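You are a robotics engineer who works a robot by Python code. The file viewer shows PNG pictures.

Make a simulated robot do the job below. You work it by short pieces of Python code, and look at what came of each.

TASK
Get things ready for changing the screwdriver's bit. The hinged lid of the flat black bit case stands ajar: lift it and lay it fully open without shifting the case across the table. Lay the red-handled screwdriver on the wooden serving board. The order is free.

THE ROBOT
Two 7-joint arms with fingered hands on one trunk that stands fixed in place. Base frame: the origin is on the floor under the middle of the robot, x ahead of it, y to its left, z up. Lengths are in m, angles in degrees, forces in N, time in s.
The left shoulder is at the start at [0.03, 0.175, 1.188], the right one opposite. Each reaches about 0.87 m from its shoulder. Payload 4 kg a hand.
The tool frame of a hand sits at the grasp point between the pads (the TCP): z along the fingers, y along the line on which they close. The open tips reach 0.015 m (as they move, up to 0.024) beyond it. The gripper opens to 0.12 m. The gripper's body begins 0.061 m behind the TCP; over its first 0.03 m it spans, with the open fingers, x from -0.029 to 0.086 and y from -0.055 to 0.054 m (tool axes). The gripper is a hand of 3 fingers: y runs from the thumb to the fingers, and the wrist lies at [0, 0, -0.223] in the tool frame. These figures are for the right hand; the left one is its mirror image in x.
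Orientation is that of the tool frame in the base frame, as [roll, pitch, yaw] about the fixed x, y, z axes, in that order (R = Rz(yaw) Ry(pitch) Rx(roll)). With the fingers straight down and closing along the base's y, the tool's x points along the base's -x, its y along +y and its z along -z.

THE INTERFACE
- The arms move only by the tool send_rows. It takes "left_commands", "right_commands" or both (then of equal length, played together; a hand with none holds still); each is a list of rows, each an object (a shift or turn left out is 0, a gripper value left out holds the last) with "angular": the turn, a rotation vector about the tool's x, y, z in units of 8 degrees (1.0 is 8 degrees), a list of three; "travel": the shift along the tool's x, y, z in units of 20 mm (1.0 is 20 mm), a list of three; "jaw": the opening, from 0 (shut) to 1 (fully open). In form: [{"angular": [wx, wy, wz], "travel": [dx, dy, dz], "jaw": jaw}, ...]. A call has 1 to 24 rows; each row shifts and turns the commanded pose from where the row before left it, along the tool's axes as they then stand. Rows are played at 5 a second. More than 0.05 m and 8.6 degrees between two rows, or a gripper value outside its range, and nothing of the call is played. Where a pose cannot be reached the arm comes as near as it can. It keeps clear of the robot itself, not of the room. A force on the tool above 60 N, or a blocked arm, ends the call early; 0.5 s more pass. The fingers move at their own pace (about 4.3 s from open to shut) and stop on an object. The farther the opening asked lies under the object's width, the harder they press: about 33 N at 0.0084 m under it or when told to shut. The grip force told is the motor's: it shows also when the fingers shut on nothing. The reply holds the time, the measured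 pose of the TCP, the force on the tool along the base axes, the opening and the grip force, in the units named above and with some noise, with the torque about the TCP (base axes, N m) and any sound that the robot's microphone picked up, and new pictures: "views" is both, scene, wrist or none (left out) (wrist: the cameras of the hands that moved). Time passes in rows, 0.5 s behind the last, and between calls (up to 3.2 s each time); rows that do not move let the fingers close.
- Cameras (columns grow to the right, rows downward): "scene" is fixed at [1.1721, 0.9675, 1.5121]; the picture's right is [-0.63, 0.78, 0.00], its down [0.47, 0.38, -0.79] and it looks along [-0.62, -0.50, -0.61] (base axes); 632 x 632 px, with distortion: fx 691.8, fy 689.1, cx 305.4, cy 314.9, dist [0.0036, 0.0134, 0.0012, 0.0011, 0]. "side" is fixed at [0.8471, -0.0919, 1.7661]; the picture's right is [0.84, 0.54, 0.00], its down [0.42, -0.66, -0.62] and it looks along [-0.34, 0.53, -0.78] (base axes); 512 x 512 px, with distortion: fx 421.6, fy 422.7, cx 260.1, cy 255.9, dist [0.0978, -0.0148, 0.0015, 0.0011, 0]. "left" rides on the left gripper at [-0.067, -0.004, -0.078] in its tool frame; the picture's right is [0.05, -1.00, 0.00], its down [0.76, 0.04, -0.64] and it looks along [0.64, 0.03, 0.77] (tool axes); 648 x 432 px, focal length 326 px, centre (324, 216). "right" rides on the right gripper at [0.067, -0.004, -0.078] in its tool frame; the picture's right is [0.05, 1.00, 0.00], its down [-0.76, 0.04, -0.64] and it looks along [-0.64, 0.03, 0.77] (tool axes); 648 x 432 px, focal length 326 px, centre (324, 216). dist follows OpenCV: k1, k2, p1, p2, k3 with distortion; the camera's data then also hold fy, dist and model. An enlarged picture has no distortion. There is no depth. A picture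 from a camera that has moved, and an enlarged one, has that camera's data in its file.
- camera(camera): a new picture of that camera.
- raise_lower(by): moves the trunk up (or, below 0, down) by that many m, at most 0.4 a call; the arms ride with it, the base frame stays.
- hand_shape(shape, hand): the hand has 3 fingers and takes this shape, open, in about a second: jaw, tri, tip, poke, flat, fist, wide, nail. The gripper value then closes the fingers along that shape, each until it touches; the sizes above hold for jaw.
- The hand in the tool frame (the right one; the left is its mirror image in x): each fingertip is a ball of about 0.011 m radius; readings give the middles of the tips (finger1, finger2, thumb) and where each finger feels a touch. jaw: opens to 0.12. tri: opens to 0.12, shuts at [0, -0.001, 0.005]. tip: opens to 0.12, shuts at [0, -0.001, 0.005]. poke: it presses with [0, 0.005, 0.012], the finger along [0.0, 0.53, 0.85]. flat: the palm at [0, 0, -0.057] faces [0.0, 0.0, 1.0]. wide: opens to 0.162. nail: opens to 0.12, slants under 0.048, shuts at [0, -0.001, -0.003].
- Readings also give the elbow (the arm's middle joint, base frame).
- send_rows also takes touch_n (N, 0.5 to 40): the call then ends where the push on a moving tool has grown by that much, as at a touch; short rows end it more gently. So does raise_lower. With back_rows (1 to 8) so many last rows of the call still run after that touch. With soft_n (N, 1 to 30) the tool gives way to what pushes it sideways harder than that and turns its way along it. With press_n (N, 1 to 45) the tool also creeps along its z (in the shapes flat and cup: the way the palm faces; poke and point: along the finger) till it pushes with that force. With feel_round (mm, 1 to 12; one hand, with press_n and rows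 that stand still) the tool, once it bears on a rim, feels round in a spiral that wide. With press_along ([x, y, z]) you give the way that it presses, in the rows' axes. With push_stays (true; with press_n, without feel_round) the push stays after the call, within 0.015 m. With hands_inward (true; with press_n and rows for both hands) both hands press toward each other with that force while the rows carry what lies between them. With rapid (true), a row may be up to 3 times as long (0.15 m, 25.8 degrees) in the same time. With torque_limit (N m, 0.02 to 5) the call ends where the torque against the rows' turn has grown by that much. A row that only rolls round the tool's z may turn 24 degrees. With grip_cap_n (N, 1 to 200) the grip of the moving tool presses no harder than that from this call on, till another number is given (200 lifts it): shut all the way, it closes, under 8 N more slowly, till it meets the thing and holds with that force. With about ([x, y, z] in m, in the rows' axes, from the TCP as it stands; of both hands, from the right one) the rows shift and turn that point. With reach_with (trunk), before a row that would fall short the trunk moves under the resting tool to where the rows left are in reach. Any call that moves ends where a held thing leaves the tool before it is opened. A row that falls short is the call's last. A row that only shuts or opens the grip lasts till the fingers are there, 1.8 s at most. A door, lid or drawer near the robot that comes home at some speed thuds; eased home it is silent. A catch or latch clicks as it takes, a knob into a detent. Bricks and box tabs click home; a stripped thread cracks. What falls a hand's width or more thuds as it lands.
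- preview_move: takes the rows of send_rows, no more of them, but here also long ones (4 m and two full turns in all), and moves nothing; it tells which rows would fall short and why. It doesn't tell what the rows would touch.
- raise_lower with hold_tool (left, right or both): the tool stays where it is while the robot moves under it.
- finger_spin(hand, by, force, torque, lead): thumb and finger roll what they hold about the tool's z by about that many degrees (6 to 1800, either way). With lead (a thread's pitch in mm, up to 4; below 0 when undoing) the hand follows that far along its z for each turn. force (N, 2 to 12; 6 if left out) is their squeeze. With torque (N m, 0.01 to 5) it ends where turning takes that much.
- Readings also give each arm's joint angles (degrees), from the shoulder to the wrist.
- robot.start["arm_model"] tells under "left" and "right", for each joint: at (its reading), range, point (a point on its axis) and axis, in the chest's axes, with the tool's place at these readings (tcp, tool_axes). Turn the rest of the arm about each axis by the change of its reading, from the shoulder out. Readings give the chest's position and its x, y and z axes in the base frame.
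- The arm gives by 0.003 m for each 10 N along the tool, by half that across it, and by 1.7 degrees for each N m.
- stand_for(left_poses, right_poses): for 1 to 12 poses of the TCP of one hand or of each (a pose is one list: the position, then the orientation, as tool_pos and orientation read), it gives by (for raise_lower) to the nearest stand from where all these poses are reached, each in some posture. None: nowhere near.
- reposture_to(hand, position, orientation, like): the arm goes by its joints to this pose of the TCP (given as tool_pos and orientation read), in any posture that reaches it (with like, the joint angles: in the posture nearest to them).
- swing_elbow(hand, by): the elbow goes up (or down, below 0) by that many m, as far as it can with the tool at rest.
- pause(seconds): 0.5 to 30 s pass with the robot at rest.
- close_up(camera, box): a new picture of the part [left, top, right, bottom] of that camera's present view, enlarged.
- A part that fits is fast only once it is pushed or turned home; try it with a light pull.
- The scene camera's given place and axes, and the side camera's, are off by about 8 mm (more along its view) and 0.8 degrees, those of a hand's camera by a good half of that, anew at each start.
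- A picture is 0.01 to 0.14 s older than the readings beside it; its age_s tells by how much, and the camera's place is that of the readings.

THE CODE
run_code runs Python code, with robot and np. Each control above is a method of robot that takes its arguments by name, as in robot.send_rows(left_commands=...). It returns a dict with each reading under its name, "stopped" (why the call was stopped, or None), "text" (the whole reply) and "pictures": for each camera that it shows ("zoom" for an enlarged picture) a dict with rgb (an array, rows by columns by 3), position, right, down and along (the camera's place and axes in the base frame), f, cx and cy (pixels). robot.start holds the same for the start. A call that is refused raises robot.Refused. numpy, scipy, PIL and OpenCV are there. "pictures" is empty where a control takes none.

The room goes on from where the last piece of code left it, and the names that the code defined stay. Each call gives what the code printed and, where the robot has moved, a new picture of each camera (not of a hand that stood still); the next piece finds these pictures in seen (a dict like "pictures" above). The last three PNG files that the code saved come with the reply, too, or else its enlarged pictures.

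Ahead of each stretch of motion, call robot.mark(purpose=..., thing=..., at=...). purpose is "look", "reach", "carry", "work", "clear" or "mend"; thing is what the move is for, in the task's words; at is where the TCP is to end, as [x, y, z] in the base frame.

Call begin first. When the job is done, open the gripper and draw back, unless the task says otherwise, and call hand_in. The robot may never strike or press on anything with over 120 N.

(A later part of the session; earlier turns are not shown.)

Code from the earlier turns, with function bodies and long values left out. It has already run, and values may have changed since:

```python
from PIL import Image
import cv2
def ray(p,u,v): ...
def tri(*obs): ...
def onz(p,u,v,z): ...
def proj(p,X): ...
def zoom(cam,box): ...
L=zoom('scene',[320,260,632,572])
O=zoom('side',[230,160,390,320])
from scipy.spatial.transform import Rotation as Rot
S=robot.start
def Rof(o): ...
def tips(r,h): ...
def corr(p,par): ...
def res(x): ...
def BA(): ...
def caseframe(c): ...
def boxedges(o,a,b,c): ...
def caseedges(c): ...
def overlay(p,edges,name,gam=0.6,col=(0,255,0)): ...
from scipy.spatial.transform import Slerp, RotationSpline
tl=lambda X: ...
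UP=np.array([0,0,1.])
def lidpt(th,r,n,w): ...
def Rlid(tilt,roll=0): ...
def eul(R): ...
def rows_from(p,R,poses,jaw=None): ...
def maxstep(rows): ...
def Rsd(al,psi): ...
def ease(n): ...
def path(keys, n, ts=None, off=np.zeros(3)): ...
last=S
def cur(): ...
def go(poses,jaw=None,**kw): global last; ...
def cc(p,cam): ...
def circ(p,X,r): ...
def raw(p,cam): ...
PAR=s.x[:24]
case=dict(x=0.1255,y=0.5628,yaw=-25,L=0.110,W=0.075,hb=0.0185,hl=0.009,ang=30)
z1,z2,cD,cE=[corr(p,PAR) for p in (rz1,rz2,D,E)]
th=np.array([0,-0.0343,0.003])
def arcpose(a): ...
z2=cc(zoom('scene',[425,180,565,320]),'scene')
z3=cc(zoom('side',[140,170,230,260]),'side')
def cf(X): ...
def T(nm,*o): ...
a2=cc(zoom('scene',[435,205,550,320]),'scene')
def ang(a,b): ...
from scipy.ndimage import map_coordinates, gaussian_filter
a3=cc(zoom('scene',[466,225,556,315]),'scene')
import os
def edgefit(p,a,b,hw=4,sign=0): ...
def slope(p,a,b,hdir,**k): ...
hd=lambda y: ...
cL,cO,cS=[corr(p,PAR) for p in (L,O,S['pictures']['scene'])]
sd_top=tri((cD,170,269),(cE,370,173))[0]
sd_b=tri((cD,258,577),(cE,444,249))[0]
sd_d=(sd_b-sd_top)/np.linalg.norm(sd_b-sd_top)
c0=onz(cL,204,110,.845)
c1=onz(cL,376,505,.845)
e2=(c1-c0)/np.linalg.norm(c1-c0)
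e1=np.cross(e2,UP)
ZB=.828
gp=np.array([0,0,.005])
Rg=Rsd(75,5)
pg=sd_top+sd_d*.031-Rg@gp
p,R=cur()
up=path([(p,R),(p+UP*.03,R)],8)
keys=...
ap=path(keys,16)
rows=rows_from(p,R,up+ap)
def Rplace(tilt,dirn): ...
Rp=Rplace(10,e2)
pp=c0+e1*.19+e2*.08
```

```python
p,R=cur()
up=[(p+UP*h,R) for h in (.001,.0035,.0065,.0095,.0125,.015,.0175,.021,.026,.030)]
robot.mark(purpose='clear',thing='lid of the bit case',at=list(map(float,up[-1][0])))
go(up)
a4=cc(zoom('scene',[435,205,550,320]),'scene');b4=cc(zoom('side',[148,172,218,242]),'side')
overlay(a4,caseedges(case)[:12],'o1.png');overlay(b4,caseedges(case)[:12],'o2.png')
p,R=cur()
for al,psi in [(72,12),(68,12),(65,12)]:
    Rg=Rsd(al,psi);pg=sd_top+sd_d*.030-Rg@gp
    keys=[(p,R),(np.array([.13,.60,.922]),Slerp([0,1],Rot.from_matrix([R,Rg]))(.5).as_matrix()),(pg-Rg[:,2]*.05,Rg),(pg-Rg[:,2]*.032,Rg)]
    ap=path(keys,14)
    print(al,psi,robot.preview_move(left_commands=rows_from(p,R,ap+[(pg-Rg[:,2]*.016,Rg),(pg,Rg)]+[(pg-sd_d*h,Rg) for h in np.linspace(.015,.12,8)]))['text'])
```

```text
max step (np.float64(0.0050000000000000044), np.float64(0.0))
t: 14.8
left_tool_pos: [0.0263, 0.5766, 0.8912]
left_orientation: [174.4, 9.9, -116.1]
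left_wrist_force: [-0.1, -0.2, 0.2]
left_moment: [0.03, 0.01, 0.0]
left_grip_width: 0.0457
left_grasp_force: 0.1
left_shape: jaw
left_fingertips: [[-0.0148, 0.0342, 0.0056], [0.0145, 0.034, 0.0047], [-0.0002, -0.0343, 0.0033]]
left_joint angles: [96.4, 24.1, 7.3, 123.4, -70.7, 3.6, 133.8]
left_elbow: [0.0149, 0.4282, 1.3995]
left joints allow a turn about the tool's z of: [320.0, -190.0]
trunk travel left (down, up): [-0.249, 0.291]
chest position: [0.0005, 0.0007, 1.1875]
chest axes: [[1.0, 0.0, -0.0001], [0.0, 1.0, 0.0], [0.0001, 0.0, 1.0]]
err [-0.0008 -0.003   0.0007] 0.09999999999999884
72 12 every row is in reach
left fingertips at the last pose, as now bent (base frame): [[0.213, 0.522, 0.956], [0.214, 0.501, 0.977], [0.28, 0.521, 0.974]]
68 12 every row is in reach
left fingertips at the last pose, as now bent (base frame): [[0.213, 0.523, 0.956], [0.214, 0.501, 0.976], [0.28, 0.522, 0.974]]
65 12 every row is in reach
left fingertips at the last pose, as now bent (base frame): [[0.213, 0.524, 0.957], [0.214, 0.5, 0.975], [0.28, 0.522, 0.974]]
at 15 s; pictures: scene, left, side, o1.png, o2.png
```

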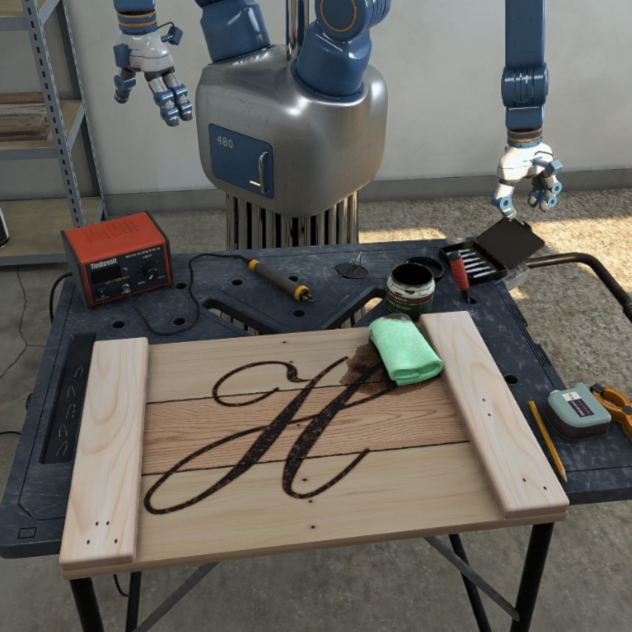

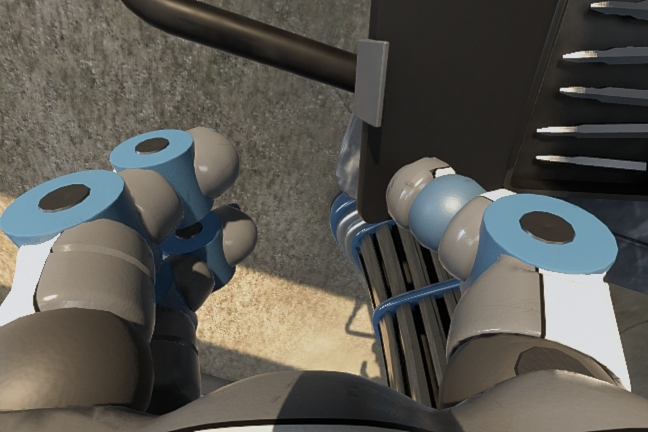

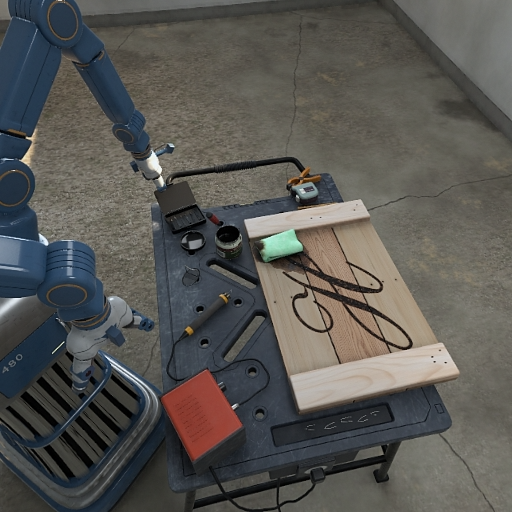

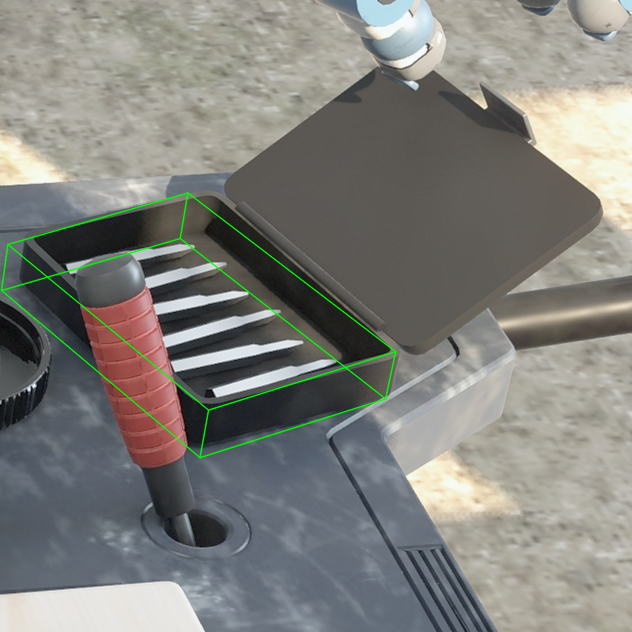

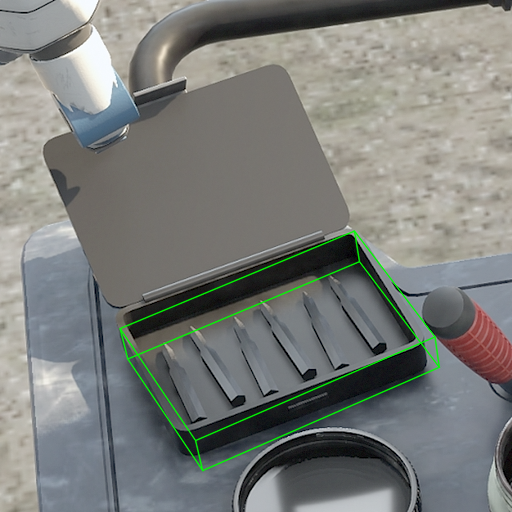

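```python
z5=cc(zoom('scene',[425,180,565,320]),'scene');z6=cc(zoom('side',[140,170,230,260]),'side')
ed=[((230,252),(325,190),-1),((485,341),(530,308),1),((235,443),(360,410),-1)]
print('end of arc',[slope(z2,a,b,hd(61.2),sign=sg) for a,b,sg in ed])
print('now       ',[slope(z5,a,b,hd(61.2),sign=sg) for a,b,sg in ed])
def track(pa,pb,uv):
    g=lambda p:cv2.cvtColor((255*(p['rgb']/255.)**.5).astype(np.uint8),cv2.COLOR_RGB2GRAY)
    q,st,_=cv2.calcOpticalFlowPyrLK(g(pa),g(pb),np.array([[uv]],np.float32),None,winSize=(17,17),maxLevel=1)
    return q[0,0]
for nm,u1,u2 in [('front far',(72,302),(186,345)),('front near',(214,438),(373,273)),('rear near',(374,400),(317,190)),('pin far',(240,281),(156,245)),('tab near',(480,210),(186,74)),('tab far',(441,184),(150,88))]:
    X0=tri((z2,*u1),(z3,*u2))[0];v1,v2=track(z2,z5,u1),track(z3,z6,u2);X1=tri((z5,*v1),(z6,*v2))[0]
    print(nm,v1-u1,v2-u2,(cf(X1)-cf(X0))*1000)
print('start base edge',slope(cD,(325,452),(520,383),hd(65),sign=-1))
im=np.dstack([z2['rgb'].mean(2),z5['rgb'].mean(2),z5['rgb'].mean(2)]);Image.fromarray((255*(im/255)**.5).astype(np.uint8)).save('o1.png')
```

```text
end of arc [(151.41, 0.16), (150.88, 0.05), (0.71, 0.07)]
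now        [(151.21, 0.3), (150.44, 0.02), (-0.0, 0.06)]
front far [0.4918 1.3889] [-1.1772  1.4871] [-0.7626 -0.6137 -1.3342]
front near [-1.0485  2.3323] [-0.386   2.3564] [-0.0058 -0.4373 -1.4514]
rear near [-0.278  0.028] [-0.0042  0.3716] [ 0.101  -0.0857 -0.0843]
pin far [ 1.4571 -0.3941] [-0.3587 -0.8506] [-0.6637  0.0924  0.0529]
tab near [ 0.4527 -1.3418] [ 1.0716 -1.5413] [0.5403 0.6235 1.1436]
tab far [ 1.0222 -1.2252] [ 0.6954 -1.592 ] [0.1219 0.5508 0.9242]
start base edge (-3.24, 2.34)
at 15 s; pictures: o1.png
```

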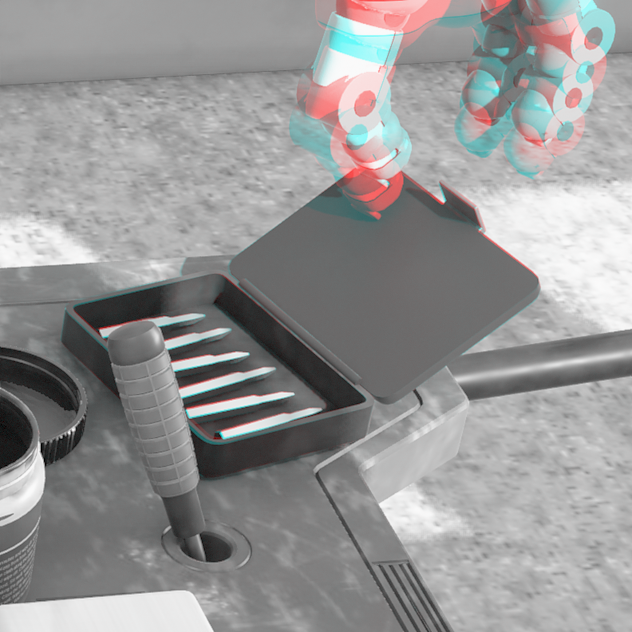

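```python
p,R=cur()
Rg=Rsd(70,10);pg=sd_top+sd_d*.030-Rg@gp
keys=[(p,R),(np.array([.125,.598,.925]),Slerp([0,1],Rot.from_matrix([R,Rg]))(.5).as_matrix()),(pg-Rg[:,2]*.05,Rg),(pg-Rg[:,2]*.03,Rg)]
ap=path(keys,14)
for q,Q in ap:
    t=q+Q@th;v=t-sd_top;s_=np.clip(v@sd_d,0,.08);print(q+Q@[-.015,.034,.005],q+Q@[-.08,0,-.09],round(np.linalg.norm(v-s_*sd_d)-.022,3))
r=robot.preview_move(left_commands=rows_from(p,R,ap));print(r['text'])
if 'every row' in r['text']:
    robot.mark(purpose='reach',thing='red-handled screwdriver',at=list(map(float,pg)))
    go(ap)
    z1=cc(zoom('left',[108,0,540,288]),'left');z7=cc(zoom('scene',[410,190,540,320]),'scene')
    for q,n in((z1,'o1.png'),(z7,'o2.png')): overlay(q,[(sd_top,sd_b)]+circ(q,sd_top+sd_d*.03,.0105),n)
```

```text
[0.0071 0.6065 0.8948] [0.0667 0.6346 0.9951] 0.165
[0.0163 0.6087 0.8992] [0.0751 0.6434 0.9979] 0.155
[0.029  0.6115 0.9045] [0.0866 0.655  1.0005] 0.142
[0.0449 0.6142 0.9096] [0.1004 0.6681 1.0014] 0.126
[0.0633 0.6163 0.9134] [0.1159 0.6814 0.9994] 0.109
[0.0837 0.6173 0.9147] [0.1326 0.6936 0.9934] 0.091
[0.1063 0.617  0.913 ] [0.151  0.7034 0.9833] 0.072
[0.1338 0.6162 0.9095] [0.174  0.7112 0.9708] 0.052
[0.1617 0.615  0.9044] [0.1972 0.7172 0.9564] 0.037
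[0.1851 0.6135 0.8983] [0.2158 0.7213 0.9411] 0.033
[0.2009 0.6116 0.8917] [0.2274 0.7236 0.926 ] 0.036
[0.209  0.6098 0.8855] [0.2317 0.7245 0.9125] 0.038
[0.2117 0.6036 0.8772] [0.2335 0.7189 0.9023] 0.032
[0.2125 0.5954 0.8695] [0.2343 0.7107 0.8946] 0.024
every row is in reach
left fingertips at the last pose, as now bent (base frame): [[0.213, 0.597, 0.87], [0.213, 0.576, 0.891], [0.281, 0.594, 0.887]]
max step (np.float64(0.028875033115283257), np.float64(6.649926161723354))
t: 18.1
left_tool_pos: [0.2471, 0.5942, 0.8862]
left_orientation: [-174.0, -43.7, -89.1]
left_wrist_force: [0.1, 0.0, -0.4]
left_moment: [0.01, -0.02, 0.01]
left_grip_width: 0.0457
left_grasp_force: 0.0
left_shape: jaw
left_fingertips: [[-0.0148, 0.0342, 0.0056], [0.0145, 0.034, 0.0047], [-0.0002, -0.0343, 0.0033]]
left_joint angles: [85.5, 66.5, 38.5, 45.5, -17.9, 93.3, 122.1]
left_elbow: [0.0776, 0.5086, 1.1812]
left joints allow a turn about the tool's z of: [310.0, -60.0]
trunk travel left (down, up): [-0.249, 0.291]
chest position: [0.0007, 0.0004, 1.1872]
chest axes: [[1.0, 0.0, -0.0004], [0.0, 1.0, -0.0002], [0.0004, 0.0002, 1.0]]
err [0.0012 0.003  0.0001] 0.4735725295137906
at 18 s; pictures: scene, left, side, o1.png, o2.png
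```

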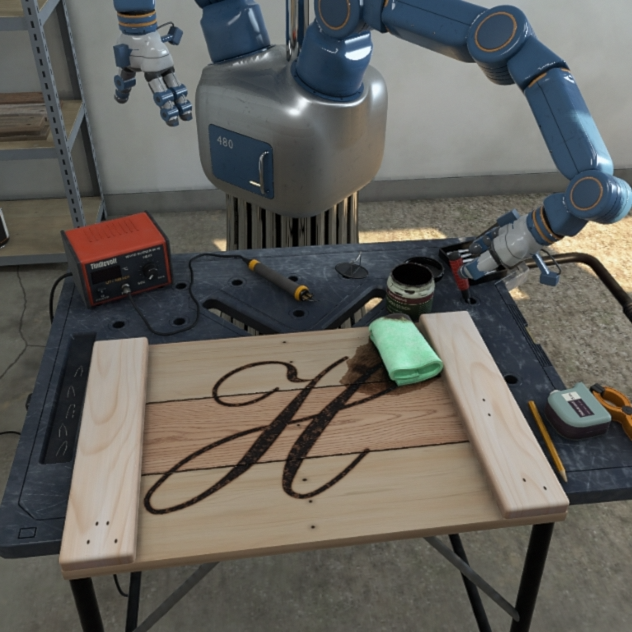

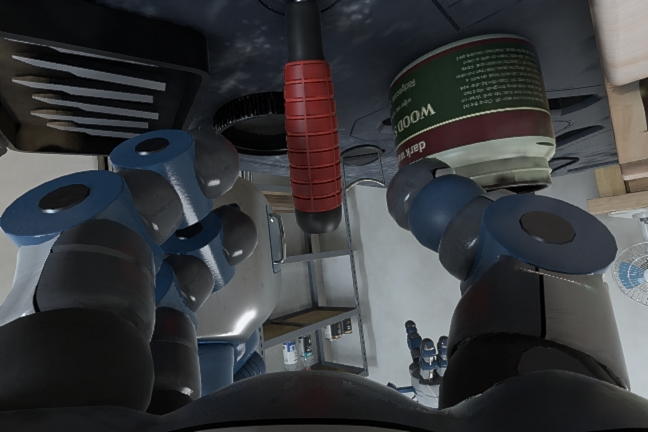

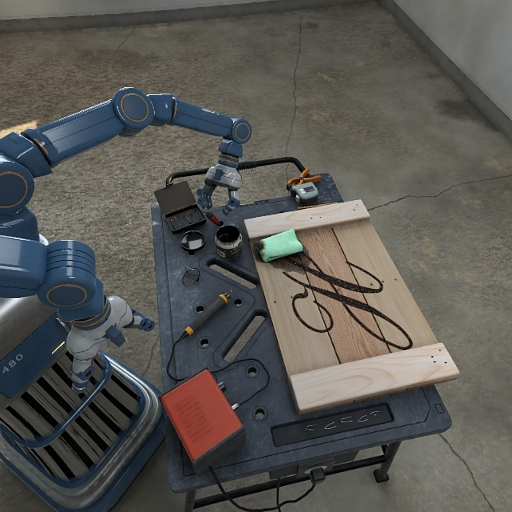

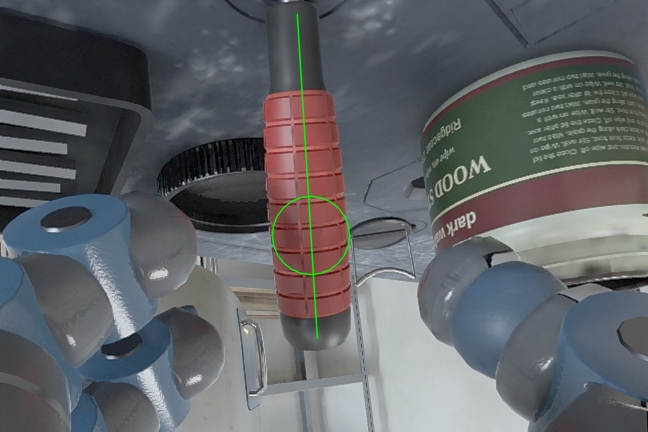

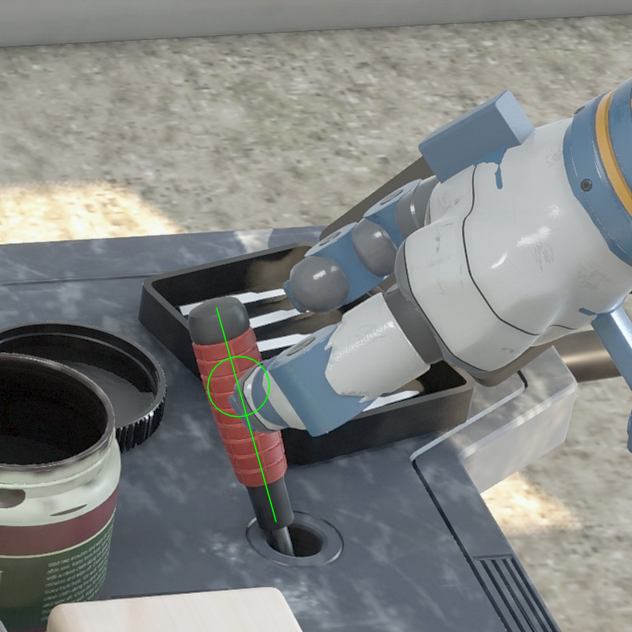

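```python
p,R=cur()
gp=np.array([0,0,.0042])
pg=sd_top+sd_d*.031-Rg@gp+np.array([-.0003,0,0])
ps=path([(p,R),(pg,Rg)],5)
go(ps+[ps[-1]]*2,jaw=[.36,.33,.30,.30,.30,0,0],grip_cap_n=14)
z1=cc(zoom('left',[108,0,540,288]),'left');z7=cc(zoom('scene',[410,190,540,320]),'scene');z8=cc(zoom('side',[170,170,260,260]),'side')
for q,n in((z1,'o1.png'),(z7,'o2.png'),(z8,'o3.png')): overlay(q,[(sd_top,sd_b)],n)
```

```text
max step (np.float64(0.009192863396516144), np.float64(0.1310848761694113))
t: 20.9
left_tool_pos: [0.2497, 0.5691, 0.8639]
left_orientation: [-174.0, -44.5, -89.0]
left_wrist_force: [0.0, 0.0, 0.8]
left_mean force: [-0.25, 0.03, -0.08]
left_moment: [0.02, 0.05, 0.06]
left_grip_width: 0.0165
left_grasp_force: 14.7
left_shape: jaw
left_fingertips: [[-0.0147, 0.0178, 0.0052], [0.0147, 0.0175, 0.0044], [0.0006, -0.0185, 0.0024]]
left_touch: [[-0.0153, 0.0105, 0.0051], [0.0138, 0.0085, 0.0008], [-0.0003, -0.0105, 0.002]]
left_joint angles: [86.7, 66.1, 37.8, 53.1, -17.4, 87.2, 123.0]
left_elbow: [0.0706, 0.5103, 1.1802]
left joints allow a turn about the tool's z of: [310.0, -60.0]
trunk travel left (down, up): [-0.249, 0.291]
chest position: [0.0006, 0.0003, 1.1872]
chest axes: [[1.0, 0.0, -0.0003], [0.0, 1.0, -0.0001], [0.0003, 0.0001, 1.0]]
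err [ 0.0005 -0.0012  0.0007] 0.3562778788182374
at 21 s; pictures: scene, left, side, o1.png, o2.png, o3.png
```

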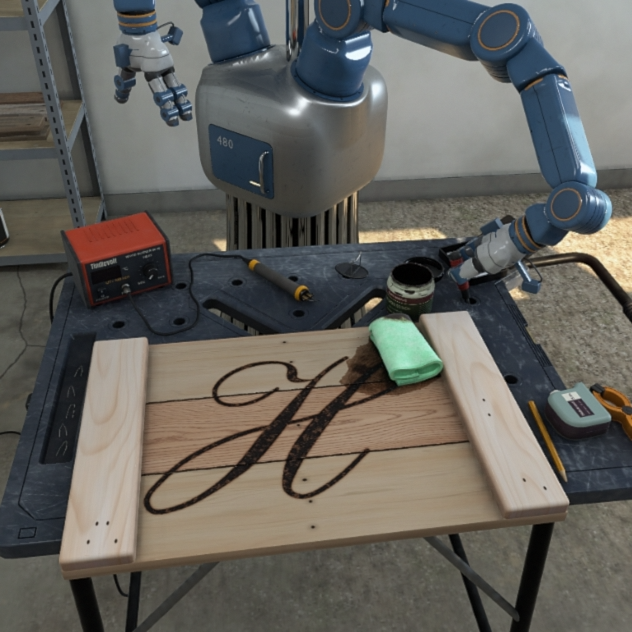

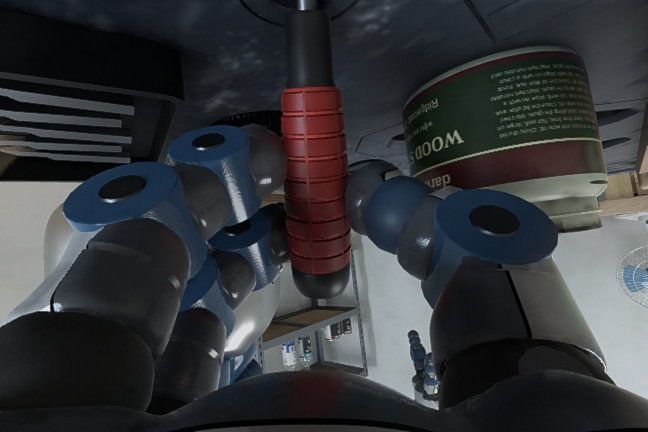

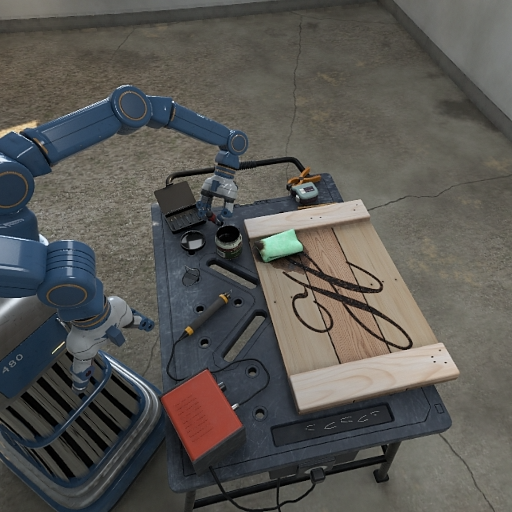

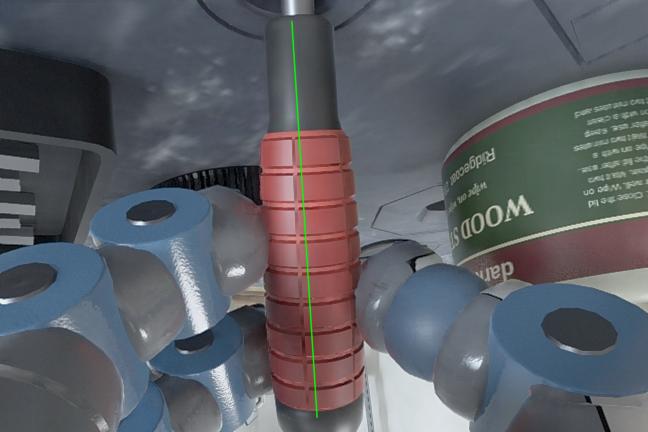

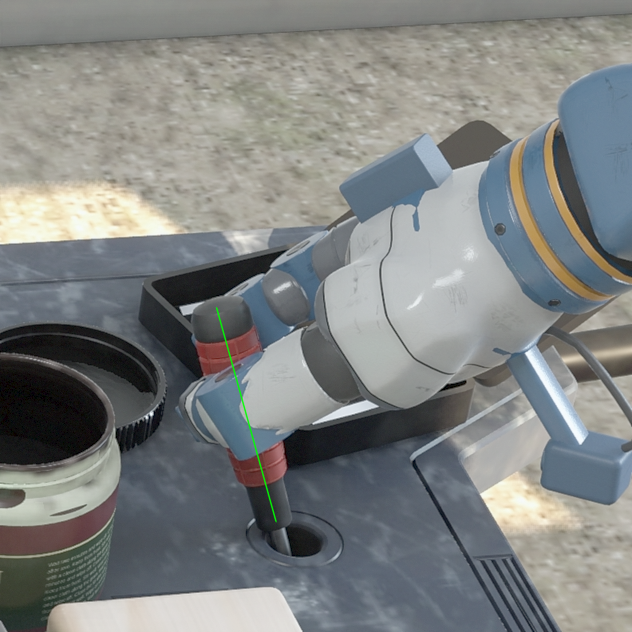

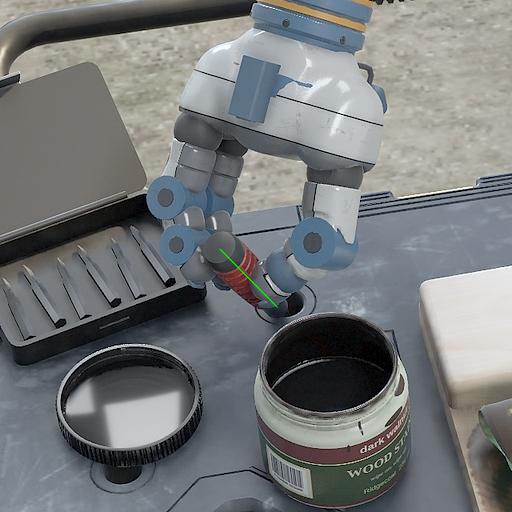

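```python
p,R=cur();pG,RG=p.copy(),R.copy()
piv=np.array([.2522,.598,.797]);ax=np.cross(-sd_d,UP);ax/=np.linalg.norm(ax)
ps=[]
for s_ in ease(12):
    Q=Rot.from_rotvec(ax*np.radians(6)*min(1,s_*3.5)).as_matrix()
    ps.append((piv+Q@(p-sd_d*.11*s_-piv),Q@R))
r=robot.preview_move(left_commands=rows_from(p,R,ps));print(r['text'])
if 'every row' in r['text']:
    robot.mark(purpose='carry',thing='red-handled screwdriver',at=list(map(float,pp)))
    go(ps)
    z7=cc(zoom('scene',[390,150,560,320]),'scene');z8=cc(zoom('side',[160,160,260,260]),'side')
    for q,n in((z7,'o2.png'),(z8,'o3.png')): overlay(q,[],n)
```

```text
every row is in reach
left fingertips at the last pose, as now bent (base frame): [[0.229, 0.543, 0.954], [0.23, 0.524, 0.978], [0.266, 0.539, 0.97]]
max step (np.float64(0.012731481481481541), np.float64(2.0805555555555557))
t: 23.8
left_tool_pos: [0.2464, 0.5396, 0.9698]
left_orientation: [-174.4, -50.3, -88.6]
left_wrist_force: [0.1, -0.1, 0.2]
left_moment: [0.04, 0.04, -0.02]
left_grip_width: 0.0151
left_grasp_force: 14.2
left_shape: jaw
left_fingertips: [[-0.0147, 0.0178, 0.0052], [0.0147, 0.0175, 0.0044], [0.0003, -0.0192, 0.003]]
left_touch: [[-0.0146, 0.0087, 0.0047], [0.014, 0.0089, 0.0007], [0.0009, -0.0099, 0.0023]]
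left_joint angles: [92.0, 52.9, 42.9, 67.7, -10.8, 91.6, 128.6]
left_elbow: [0.0441, 0.5009, 1.2613]
left joints allow a turn about the tool's z of: [330.0, -60.0]
trunk travel left (down, up): [-0.249, 0.291]
chest position: [0.0006, 0.0004, 1.1876]
chest axes: [[1.0, 0.0, -0.0004], [0.0, 1.0, -0.0002], [0.0004, 0.0002, 1.0]]
err [-0.0013  0.001  -0.0001] 0.3247243464978643
at 24 s; pictures: scene, left, side, o2.png, o3.png
```

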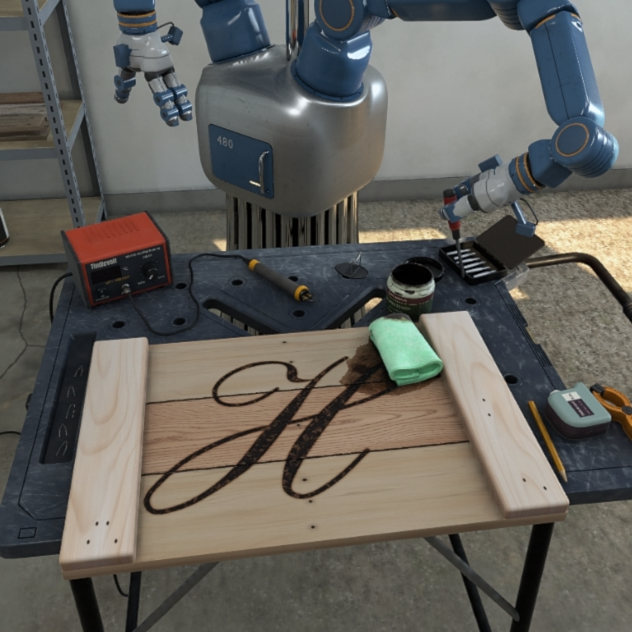

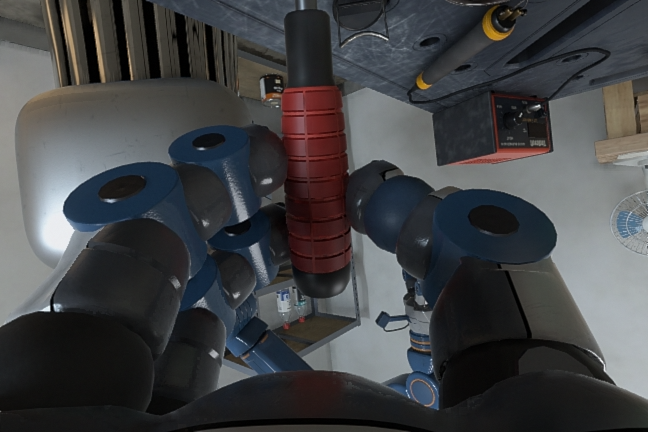

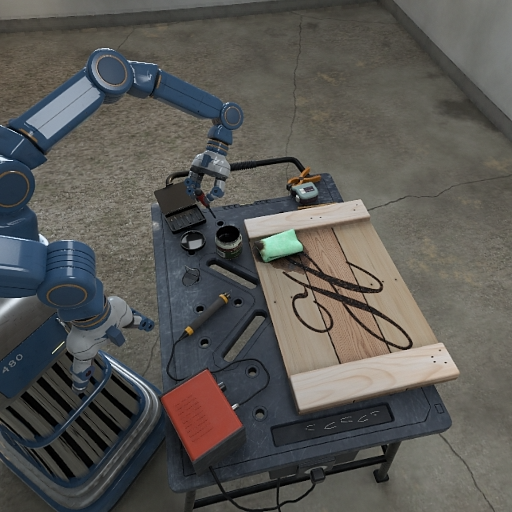

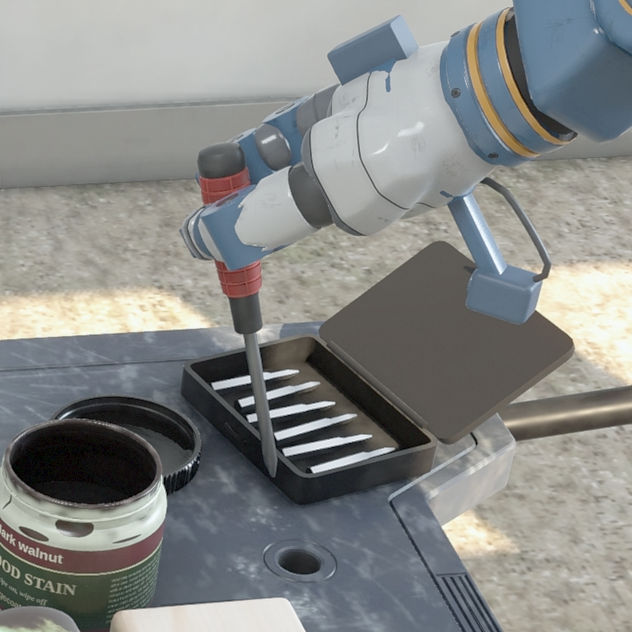

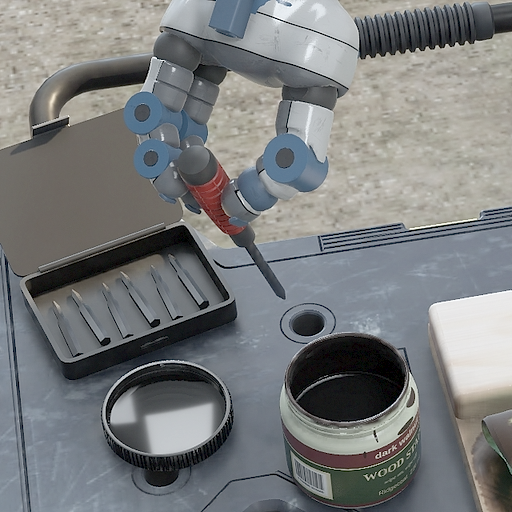

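```python
p,R=cur()
Xt,e=tri((z7,274,478),(z8,284,299));Xb,e_=tri((z7,220,151),(z8,193,158))
tipT=(Xt-p)@R;butT=(Xb-p)@R;dT=(tipT-butT)/np.linalg.norm(tipT-butT)
print(Xt,e,e_,tipT,butT,np.linalg.norm(Xt-Xb),np.degrees(np.arccos(dT[2])))
n1=cc(zoom('scene',[230,320,370,460]),'scene');n2=cc(zoom('side',[255,250,365,360]),'side')
for t in (10,12,14,16):
    Rp=Rplace(t,e2);print(t,'tip',(Rp@tipT)[2]-.002,'finger',(Rp@[.0147,.0175,.005])[2]-.012,'handle',(Rp@(butT+dT*.015))[2]-.0105)
Rp=Rplace(14,e2);pp=c0+e1*.20+e2*.075;pp[2]=ZB+.02
Rm=Slerp([0,1],Rot.from_matrix([R,Rp]))
keys=[(p,R),(np.array([.33,.535,1.01]),Rm(.35).as_matrix()),(np.array([.52,.50,.945]),Rm(.88).as_matrix()),(pp+UP*.02,Rp)]
cp=path(keys,20)
for q,Q in cp:
    t=q+Q@tipT;print(q,t,round(np.hypot(t[0]-.338,t[1]-.5255),3))
rows=rows_from(p,R,cp+[(pp,Rp)]);print(maxstep(rows),robot.preview_move(left_commands=rows)['text'])
for q,n in((n1,'o2.png'),(n2,'o3.png')): overlay(q,[(pp+Rp@tipT,pp+Rp@butT)],n,gam=1)
```

```text
[0.2514 0.5787 0.848 ] [0.0001, 0.0001] [0.0004, 0.0004] [-0.1186 -0.0012  0.0482] [ 0.0275 -0.0001 -0.0066] 0.15604393898717403 69.43169248382802
10 tip -0.028866753795075896 finger -0.019476666976764923 handle -0.011497527136526183
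12 tip -0.02448225159605718 finger -0.019947039858690094 handle -0.011967510806416637
14 tip -0.020070358236594033 finger -0.0204077304966951 handle -0.012435706540442185
16 tip -0.015636448929144904 finger -0.02085817761020149 handle -0.012901543914220936
[0.2511 0.5396 0.9736] [0.2575 0.5814 0.8528] 0.098
[0.2591 0.5394 0.9799] [0.268  0.5857 0.8608] 0.092
[0.2701 0.539  0.9878] [0.2826 0.5911 0.8715] 0.086
[0.2839 0.5383 0.9964] [0.3009 0.5972 0.884 ] 0.081
[0.3003 0.5373 1.0041] [0.3229 0.6035 0.8969] 0.079
[0.3191 0.5358 1.0092] [0.3481 0.6094 0.9085] 0.085
[0.3401 0.5341 1.0097] [0.3756 0.6139 0.9161] 0.096
[0.364  0.5312 1.0071] [0.4055 0.6158 0.9204] 0.113
[0.3899 0.5271 1.0018] [0.4377 0.6158 0.9228] 0.135
[0.417  0.5221 0.994 ] [0.4712 0.614  0.9233] 0.16
[0.444  0.5166 0.9842] [0.5046 0.6108 0.9222] 0.187
[0.4698 0.5111 0.973 ] [0.5365 0.6065 0.9198] 0.214
[0.4933 0.5059 0.9611] [0.5658 0.6015 0.9164] 0.24
[0.5138 0.5014 0.949 ] [0.5916 0.5963 0.9127] 0.263
[0.5309 0.4976 0.9359] [0.6121 0.5916 0.905 ] 0.282
[0.5452 0.4943 0.919 ] [0.6287 0.5875 0.8919] 0.297
[0.5568 0.4915 0.9016] [0.6422 0.5838 0.8778] 0.31
[0.5658 0.4892 0.8863] [0.6527 0.5808 0.8652] 0.32
[0.5722 0.4875 0.8748] [0.6602 0.5785 0.8556] 0.327
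[0.5759 0.4865 0.868 ] [0.6646 0.5771 0.8499] 0.331
(np.float64(0.029223416981170255), np.float64(5.969832116137457)) every row is in reach
left fingertips at the last pose, as now bent (base frame): [[0.574, 0.51, 0.847], [0.555, 0.488, 0.84], [0.59, 0.473, 0.845]]
at 24 s; pictures: scene, side, o2.png, o3.png
```

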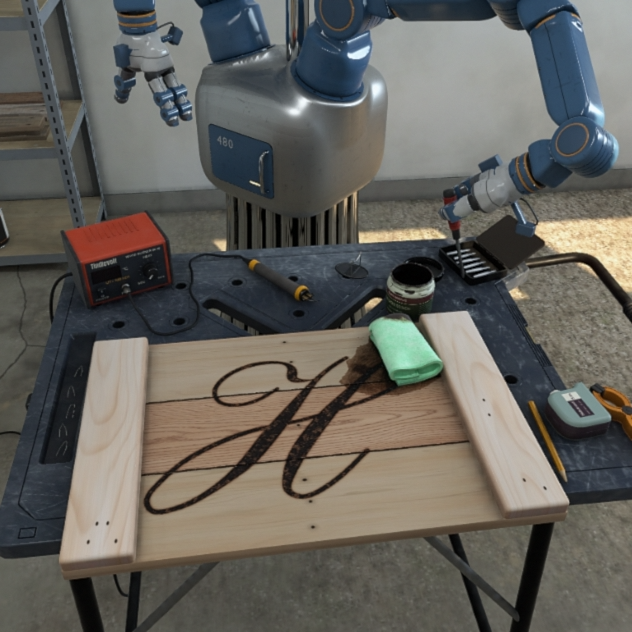

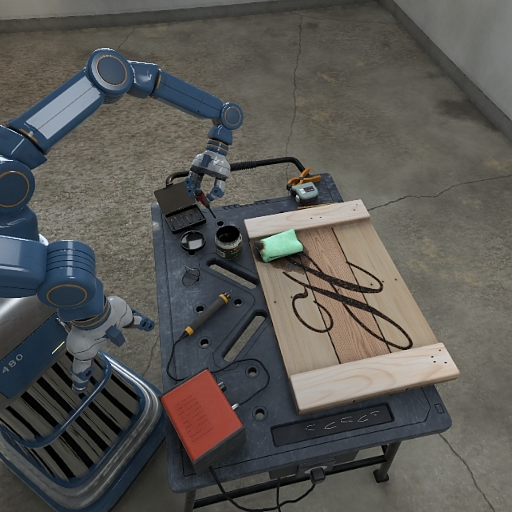

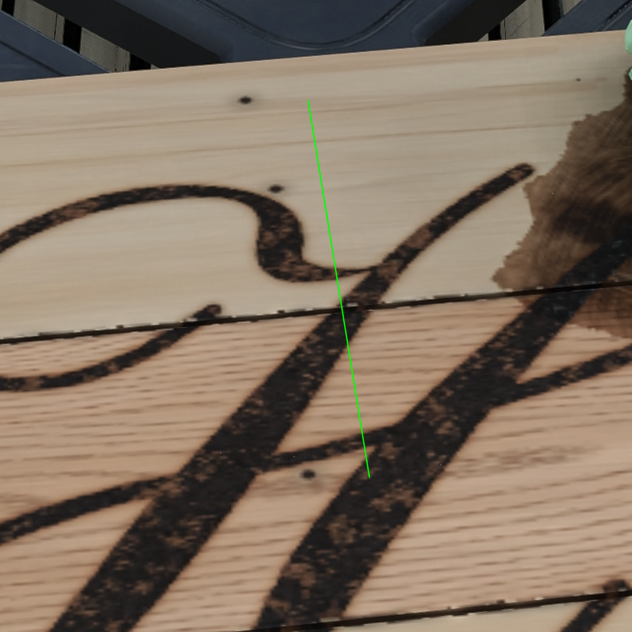

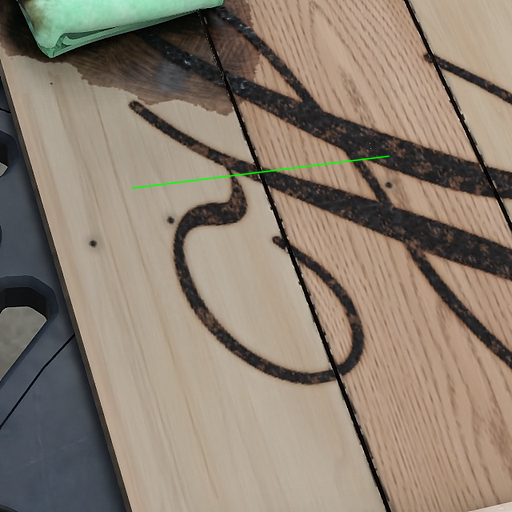

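```python
zs=[tri((n1,*a),(n2,*b))[0] for a,b in [((245,100),(93,243)),((276,188),(171,220)),((308,474),(389,185))]];print(zs)
ZB=float(np.mean([x[2] for x in zs]))
p,R=cur()
Rp=Rplace(13.5,e2);pp=c0+e1*.20+e2*.09;pp[2]=ZB+.0203
Rm=Slerp([0,1],Rot.from_matrix([R,Rp]))
keys=[(p,R),(np.array([.33,.538,1.008]),Rm(.35).as_matrix()),(np.array([.53,.508,.94]),Rm(.88).as_matrix()),(pp+UP*.008,Rp)]
cp=path(keys,20)
r=robot.preview_move(left_commands=rows_from(p,R,cp+[(pp-UP*.005,Rp)]));print(r['text'])
if 'every row' in r['text']:
    robot.mark(purpose='carry',thing='red-handled screwdriver',at=list(map(float,pp)))
    go(cp)
    if last['stopped'] is None:
        p,R=cur();dz=p[2]-(pp[2]-.002)
        go([(p-UP*dz*k/6,R) for k in range(1,7)],touch_n=2)
    z7=cc(zoom('scene',[240,300,380,440]),'scene');z8=cc(zoom('side',[260,225,370,335]),'side')
    for q,n in((z7,'o2.png'),(z8,'o3.png')): overlay(q,[],n,gam=.8)
```

```text
[array([0.5513, 0.4342, 0.8279]), array([0.5801, 0.4715, 0.8279]), array([0.6732, 0.5605, 0.8274])]
every row is in reach
left fingertips at the last pose, as now bent (base frame): [[0.584, 0.52, 0.842], [0.565, 0.498, 0.836], [0.601, 0.484, 0.84]]
max step (np.float64(0.030588100797388034), np.float64(6.143843515980256))
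t: 28.8
left_tool_pos: [0.5866, 0.4973, 0.8556]
left_orientation: [-179.9, 13.3, -133.5]
left_wrist_force: [0.3, 0.5, -1.0]
left_moment: [-0.01, -0.03, -0.01]
left_grip_width: 0.0148
left_grasp_force: 13.5
left_shape: jaw
left_fingertips: [[-0.0154, 0.0169, 0.0053], [0.0147, 0.0175, 0.0044], [0.0003, -0.0192, 0.003]]
left_touch: [[-0.015, 0.0092, 0.0061], [0.0138, 0.0092, 0.0009], [0.0, -0.0093, 0.0024]]
left_joint angles: [42.4, 68.2, 28.6, 53.4, -62.8, 50.2, 136.1]
left_elbow: [0.2801, 0.3994, 1.2082]
left joints allow a turn about the tool's z of: [310.0, -40.0]
trunk travel left (down, up): [-0.249, 0.291]
chest position: [0.0007, 0.0009, 1.1874]
chest axes: [[1.0, 0.0, -0.0004], [0.0, 1.0, -0.0001], [0.0004, 0.0001, 1.0]]
err [ 0.0003 -0.0001 -0.0004] 0.3771609065173248
max step (np.float64(0.001593854158076113), np.float64(0.0))
t: 30.7
left_tool_pos: [0.5854, 0.4966, 0.8492]
left_orientation: [-179.9, 13.4, -133.5]
left_wrist_force: [0.8, 0.7, 0.1]
left_moment: [0.02, 0.02, 0.02]
left_grip_width: 0.0148
left_grasp_force: 13.9
left_shape: jaw
left_fingertips: [[-0.0154, 0.0169, 0.0053], [0.0147, 0.0175, 0.0044], [0.0003, -0.0192, 0.003]]
left_touch: [[-0.0148, 0.0099, 0.0056], [0.0139, 0.0088, 0.0016], [0.0001, -0.0108, 0.0026]]
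left_joint angles: [42.3, 69.1, 28.2, 52.7, -62.7, 49.8, 135.9]
left_elbow: [0.2791, 0.3978, 1.2034]
left joints allow a turn about the tool's z of: [310.0, -40.0]
trunk travel left (down, up): [-0.25, 0.29]
chest position: [0.0007, 0.0008, 1.1874]
chest axes: [[1.0, 0.0, -0.0004], [0.0, 1.0, 0.0], [0.0004, 0.0, 1.0]]
stopped in row 6 (left hand): the force on the tool changed by as much as was asked; the commanded pose now lies on the row's line, as far along as the tool got
err [-0.0012 -0.0007  0.0032] 0.09999999999999458
at 31 s; pictures: scene, left, side, o2.png, o3.png
```

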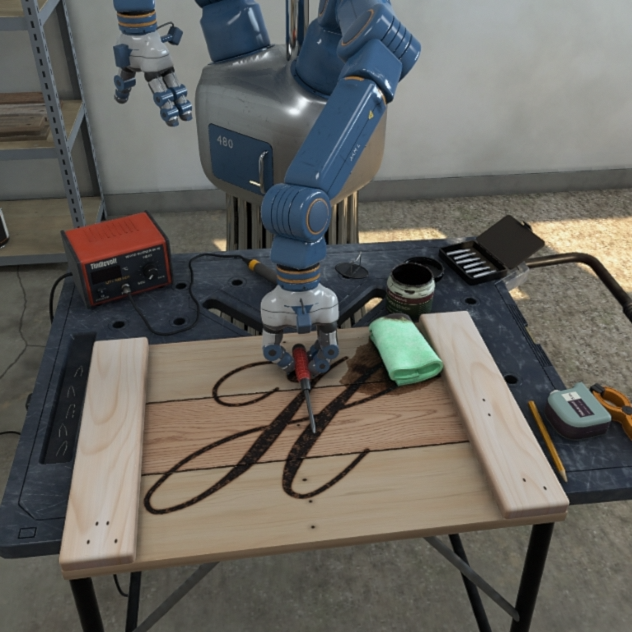

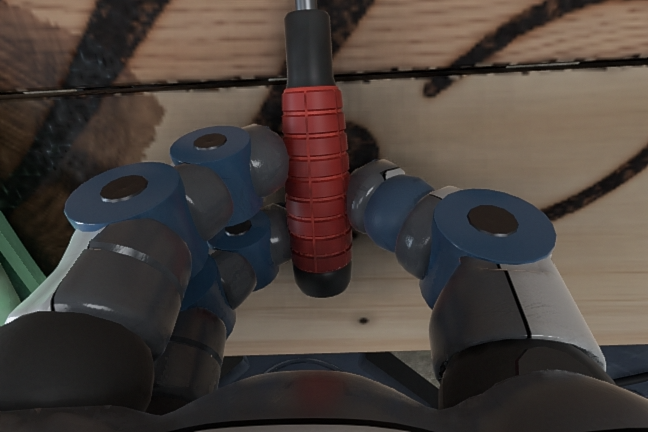

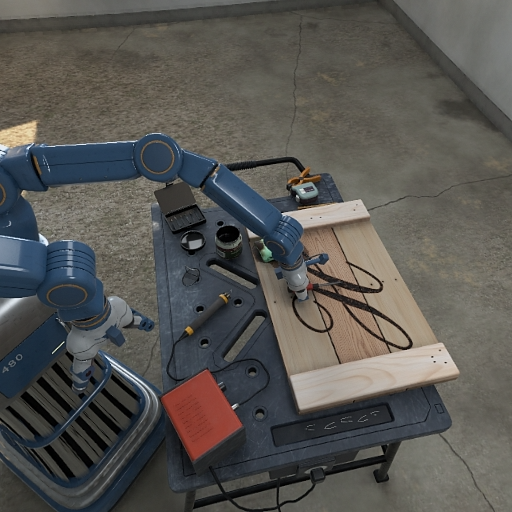

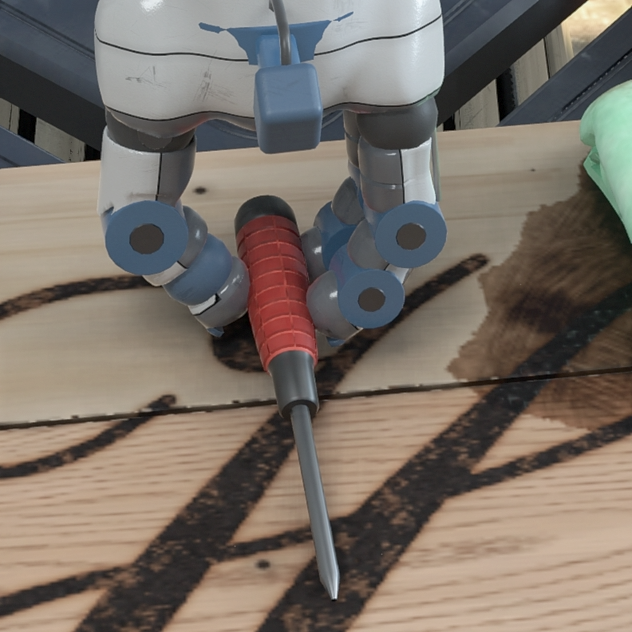

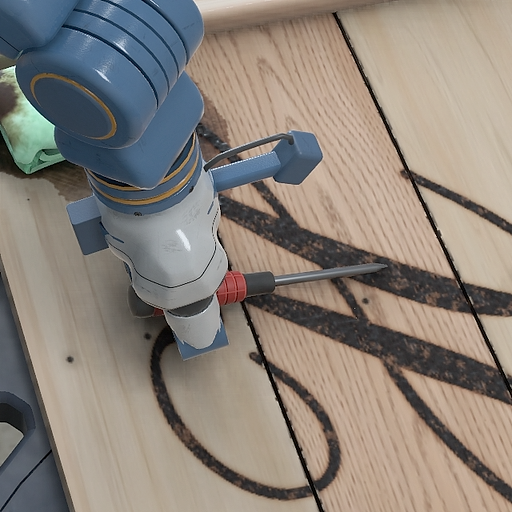

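```python
p,R=cur()
end=p+UP*.14-e2*.03
robot.mark(purpose='clear',thing='red-handled screwdriver',at=list(map(float,end)))
ps=[(p,R)]*3+path([(p,R),(end,R)],11)
go(ps,jaw=[.16,.20,.28]+[1]*11)
z7=cc(zoom('scene',[240,310,380,450]),'scene');z8=cc(zoom('side',[150,170,390,410]),'side');z9=cc(zoom('scene',[425,180,565,320]),'scene')
for q,n in((z7,'o1.png'),(z8,'o2.png'),(z9,'o3.png')): overlay(q,[],n,gam=.8)
print('lid now',[slope(z9,a,b,hd(61.2),sign=sg) for a,b,sg in ed])
```

```text
max step (np.float64(0.018179652589734877), np.float64(4.076128876701537e-15))
t: 34.9
left_tool_pos: [0.5652, 0.4749, 0.9891]
left_orientation: [-179.9, 13.4, -133.5]
left_wrist_force: [0.8, 0.6, 0.3]
left_moment: [0.02, 0.02, -0.02]
left_grip_width: 0.1191
left_grasp_force: 0.0
left_shape: jaw
left_fingertips: [[-0.0147, 0.0698, 0.0054], [0.0149, 0.0709, 0.0051], [0.0005, -0.0722, 0.003]]
left_joint angles: [42.5, 48.8, 30.8, 70.5, -57.8, 55.7, 140.1]
left_elbow: [0.2421, 0.4018, 1.3153]
left joints allow a turn about the tool's z of: [310.0, -90.0]
trunk travel left (down, up): [-0.25, 0.29]
chest position: [0.0007, 0.0008, 1.1873]
chest axes: [[1.0, 0.0, -0.0004], [0.0, 1.0, 0.0], [0.0004, 0.0, 1.0]]
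err [ 0.0006 -0.0001 -0.0001] 4.076128876701537e-15
lid now [(151.17, 0.31), (150.45, 0.02), (0.01, 0.06)]
at 35 s; pictures: scene, left, side, o1.png, o2.png, o3.png
```

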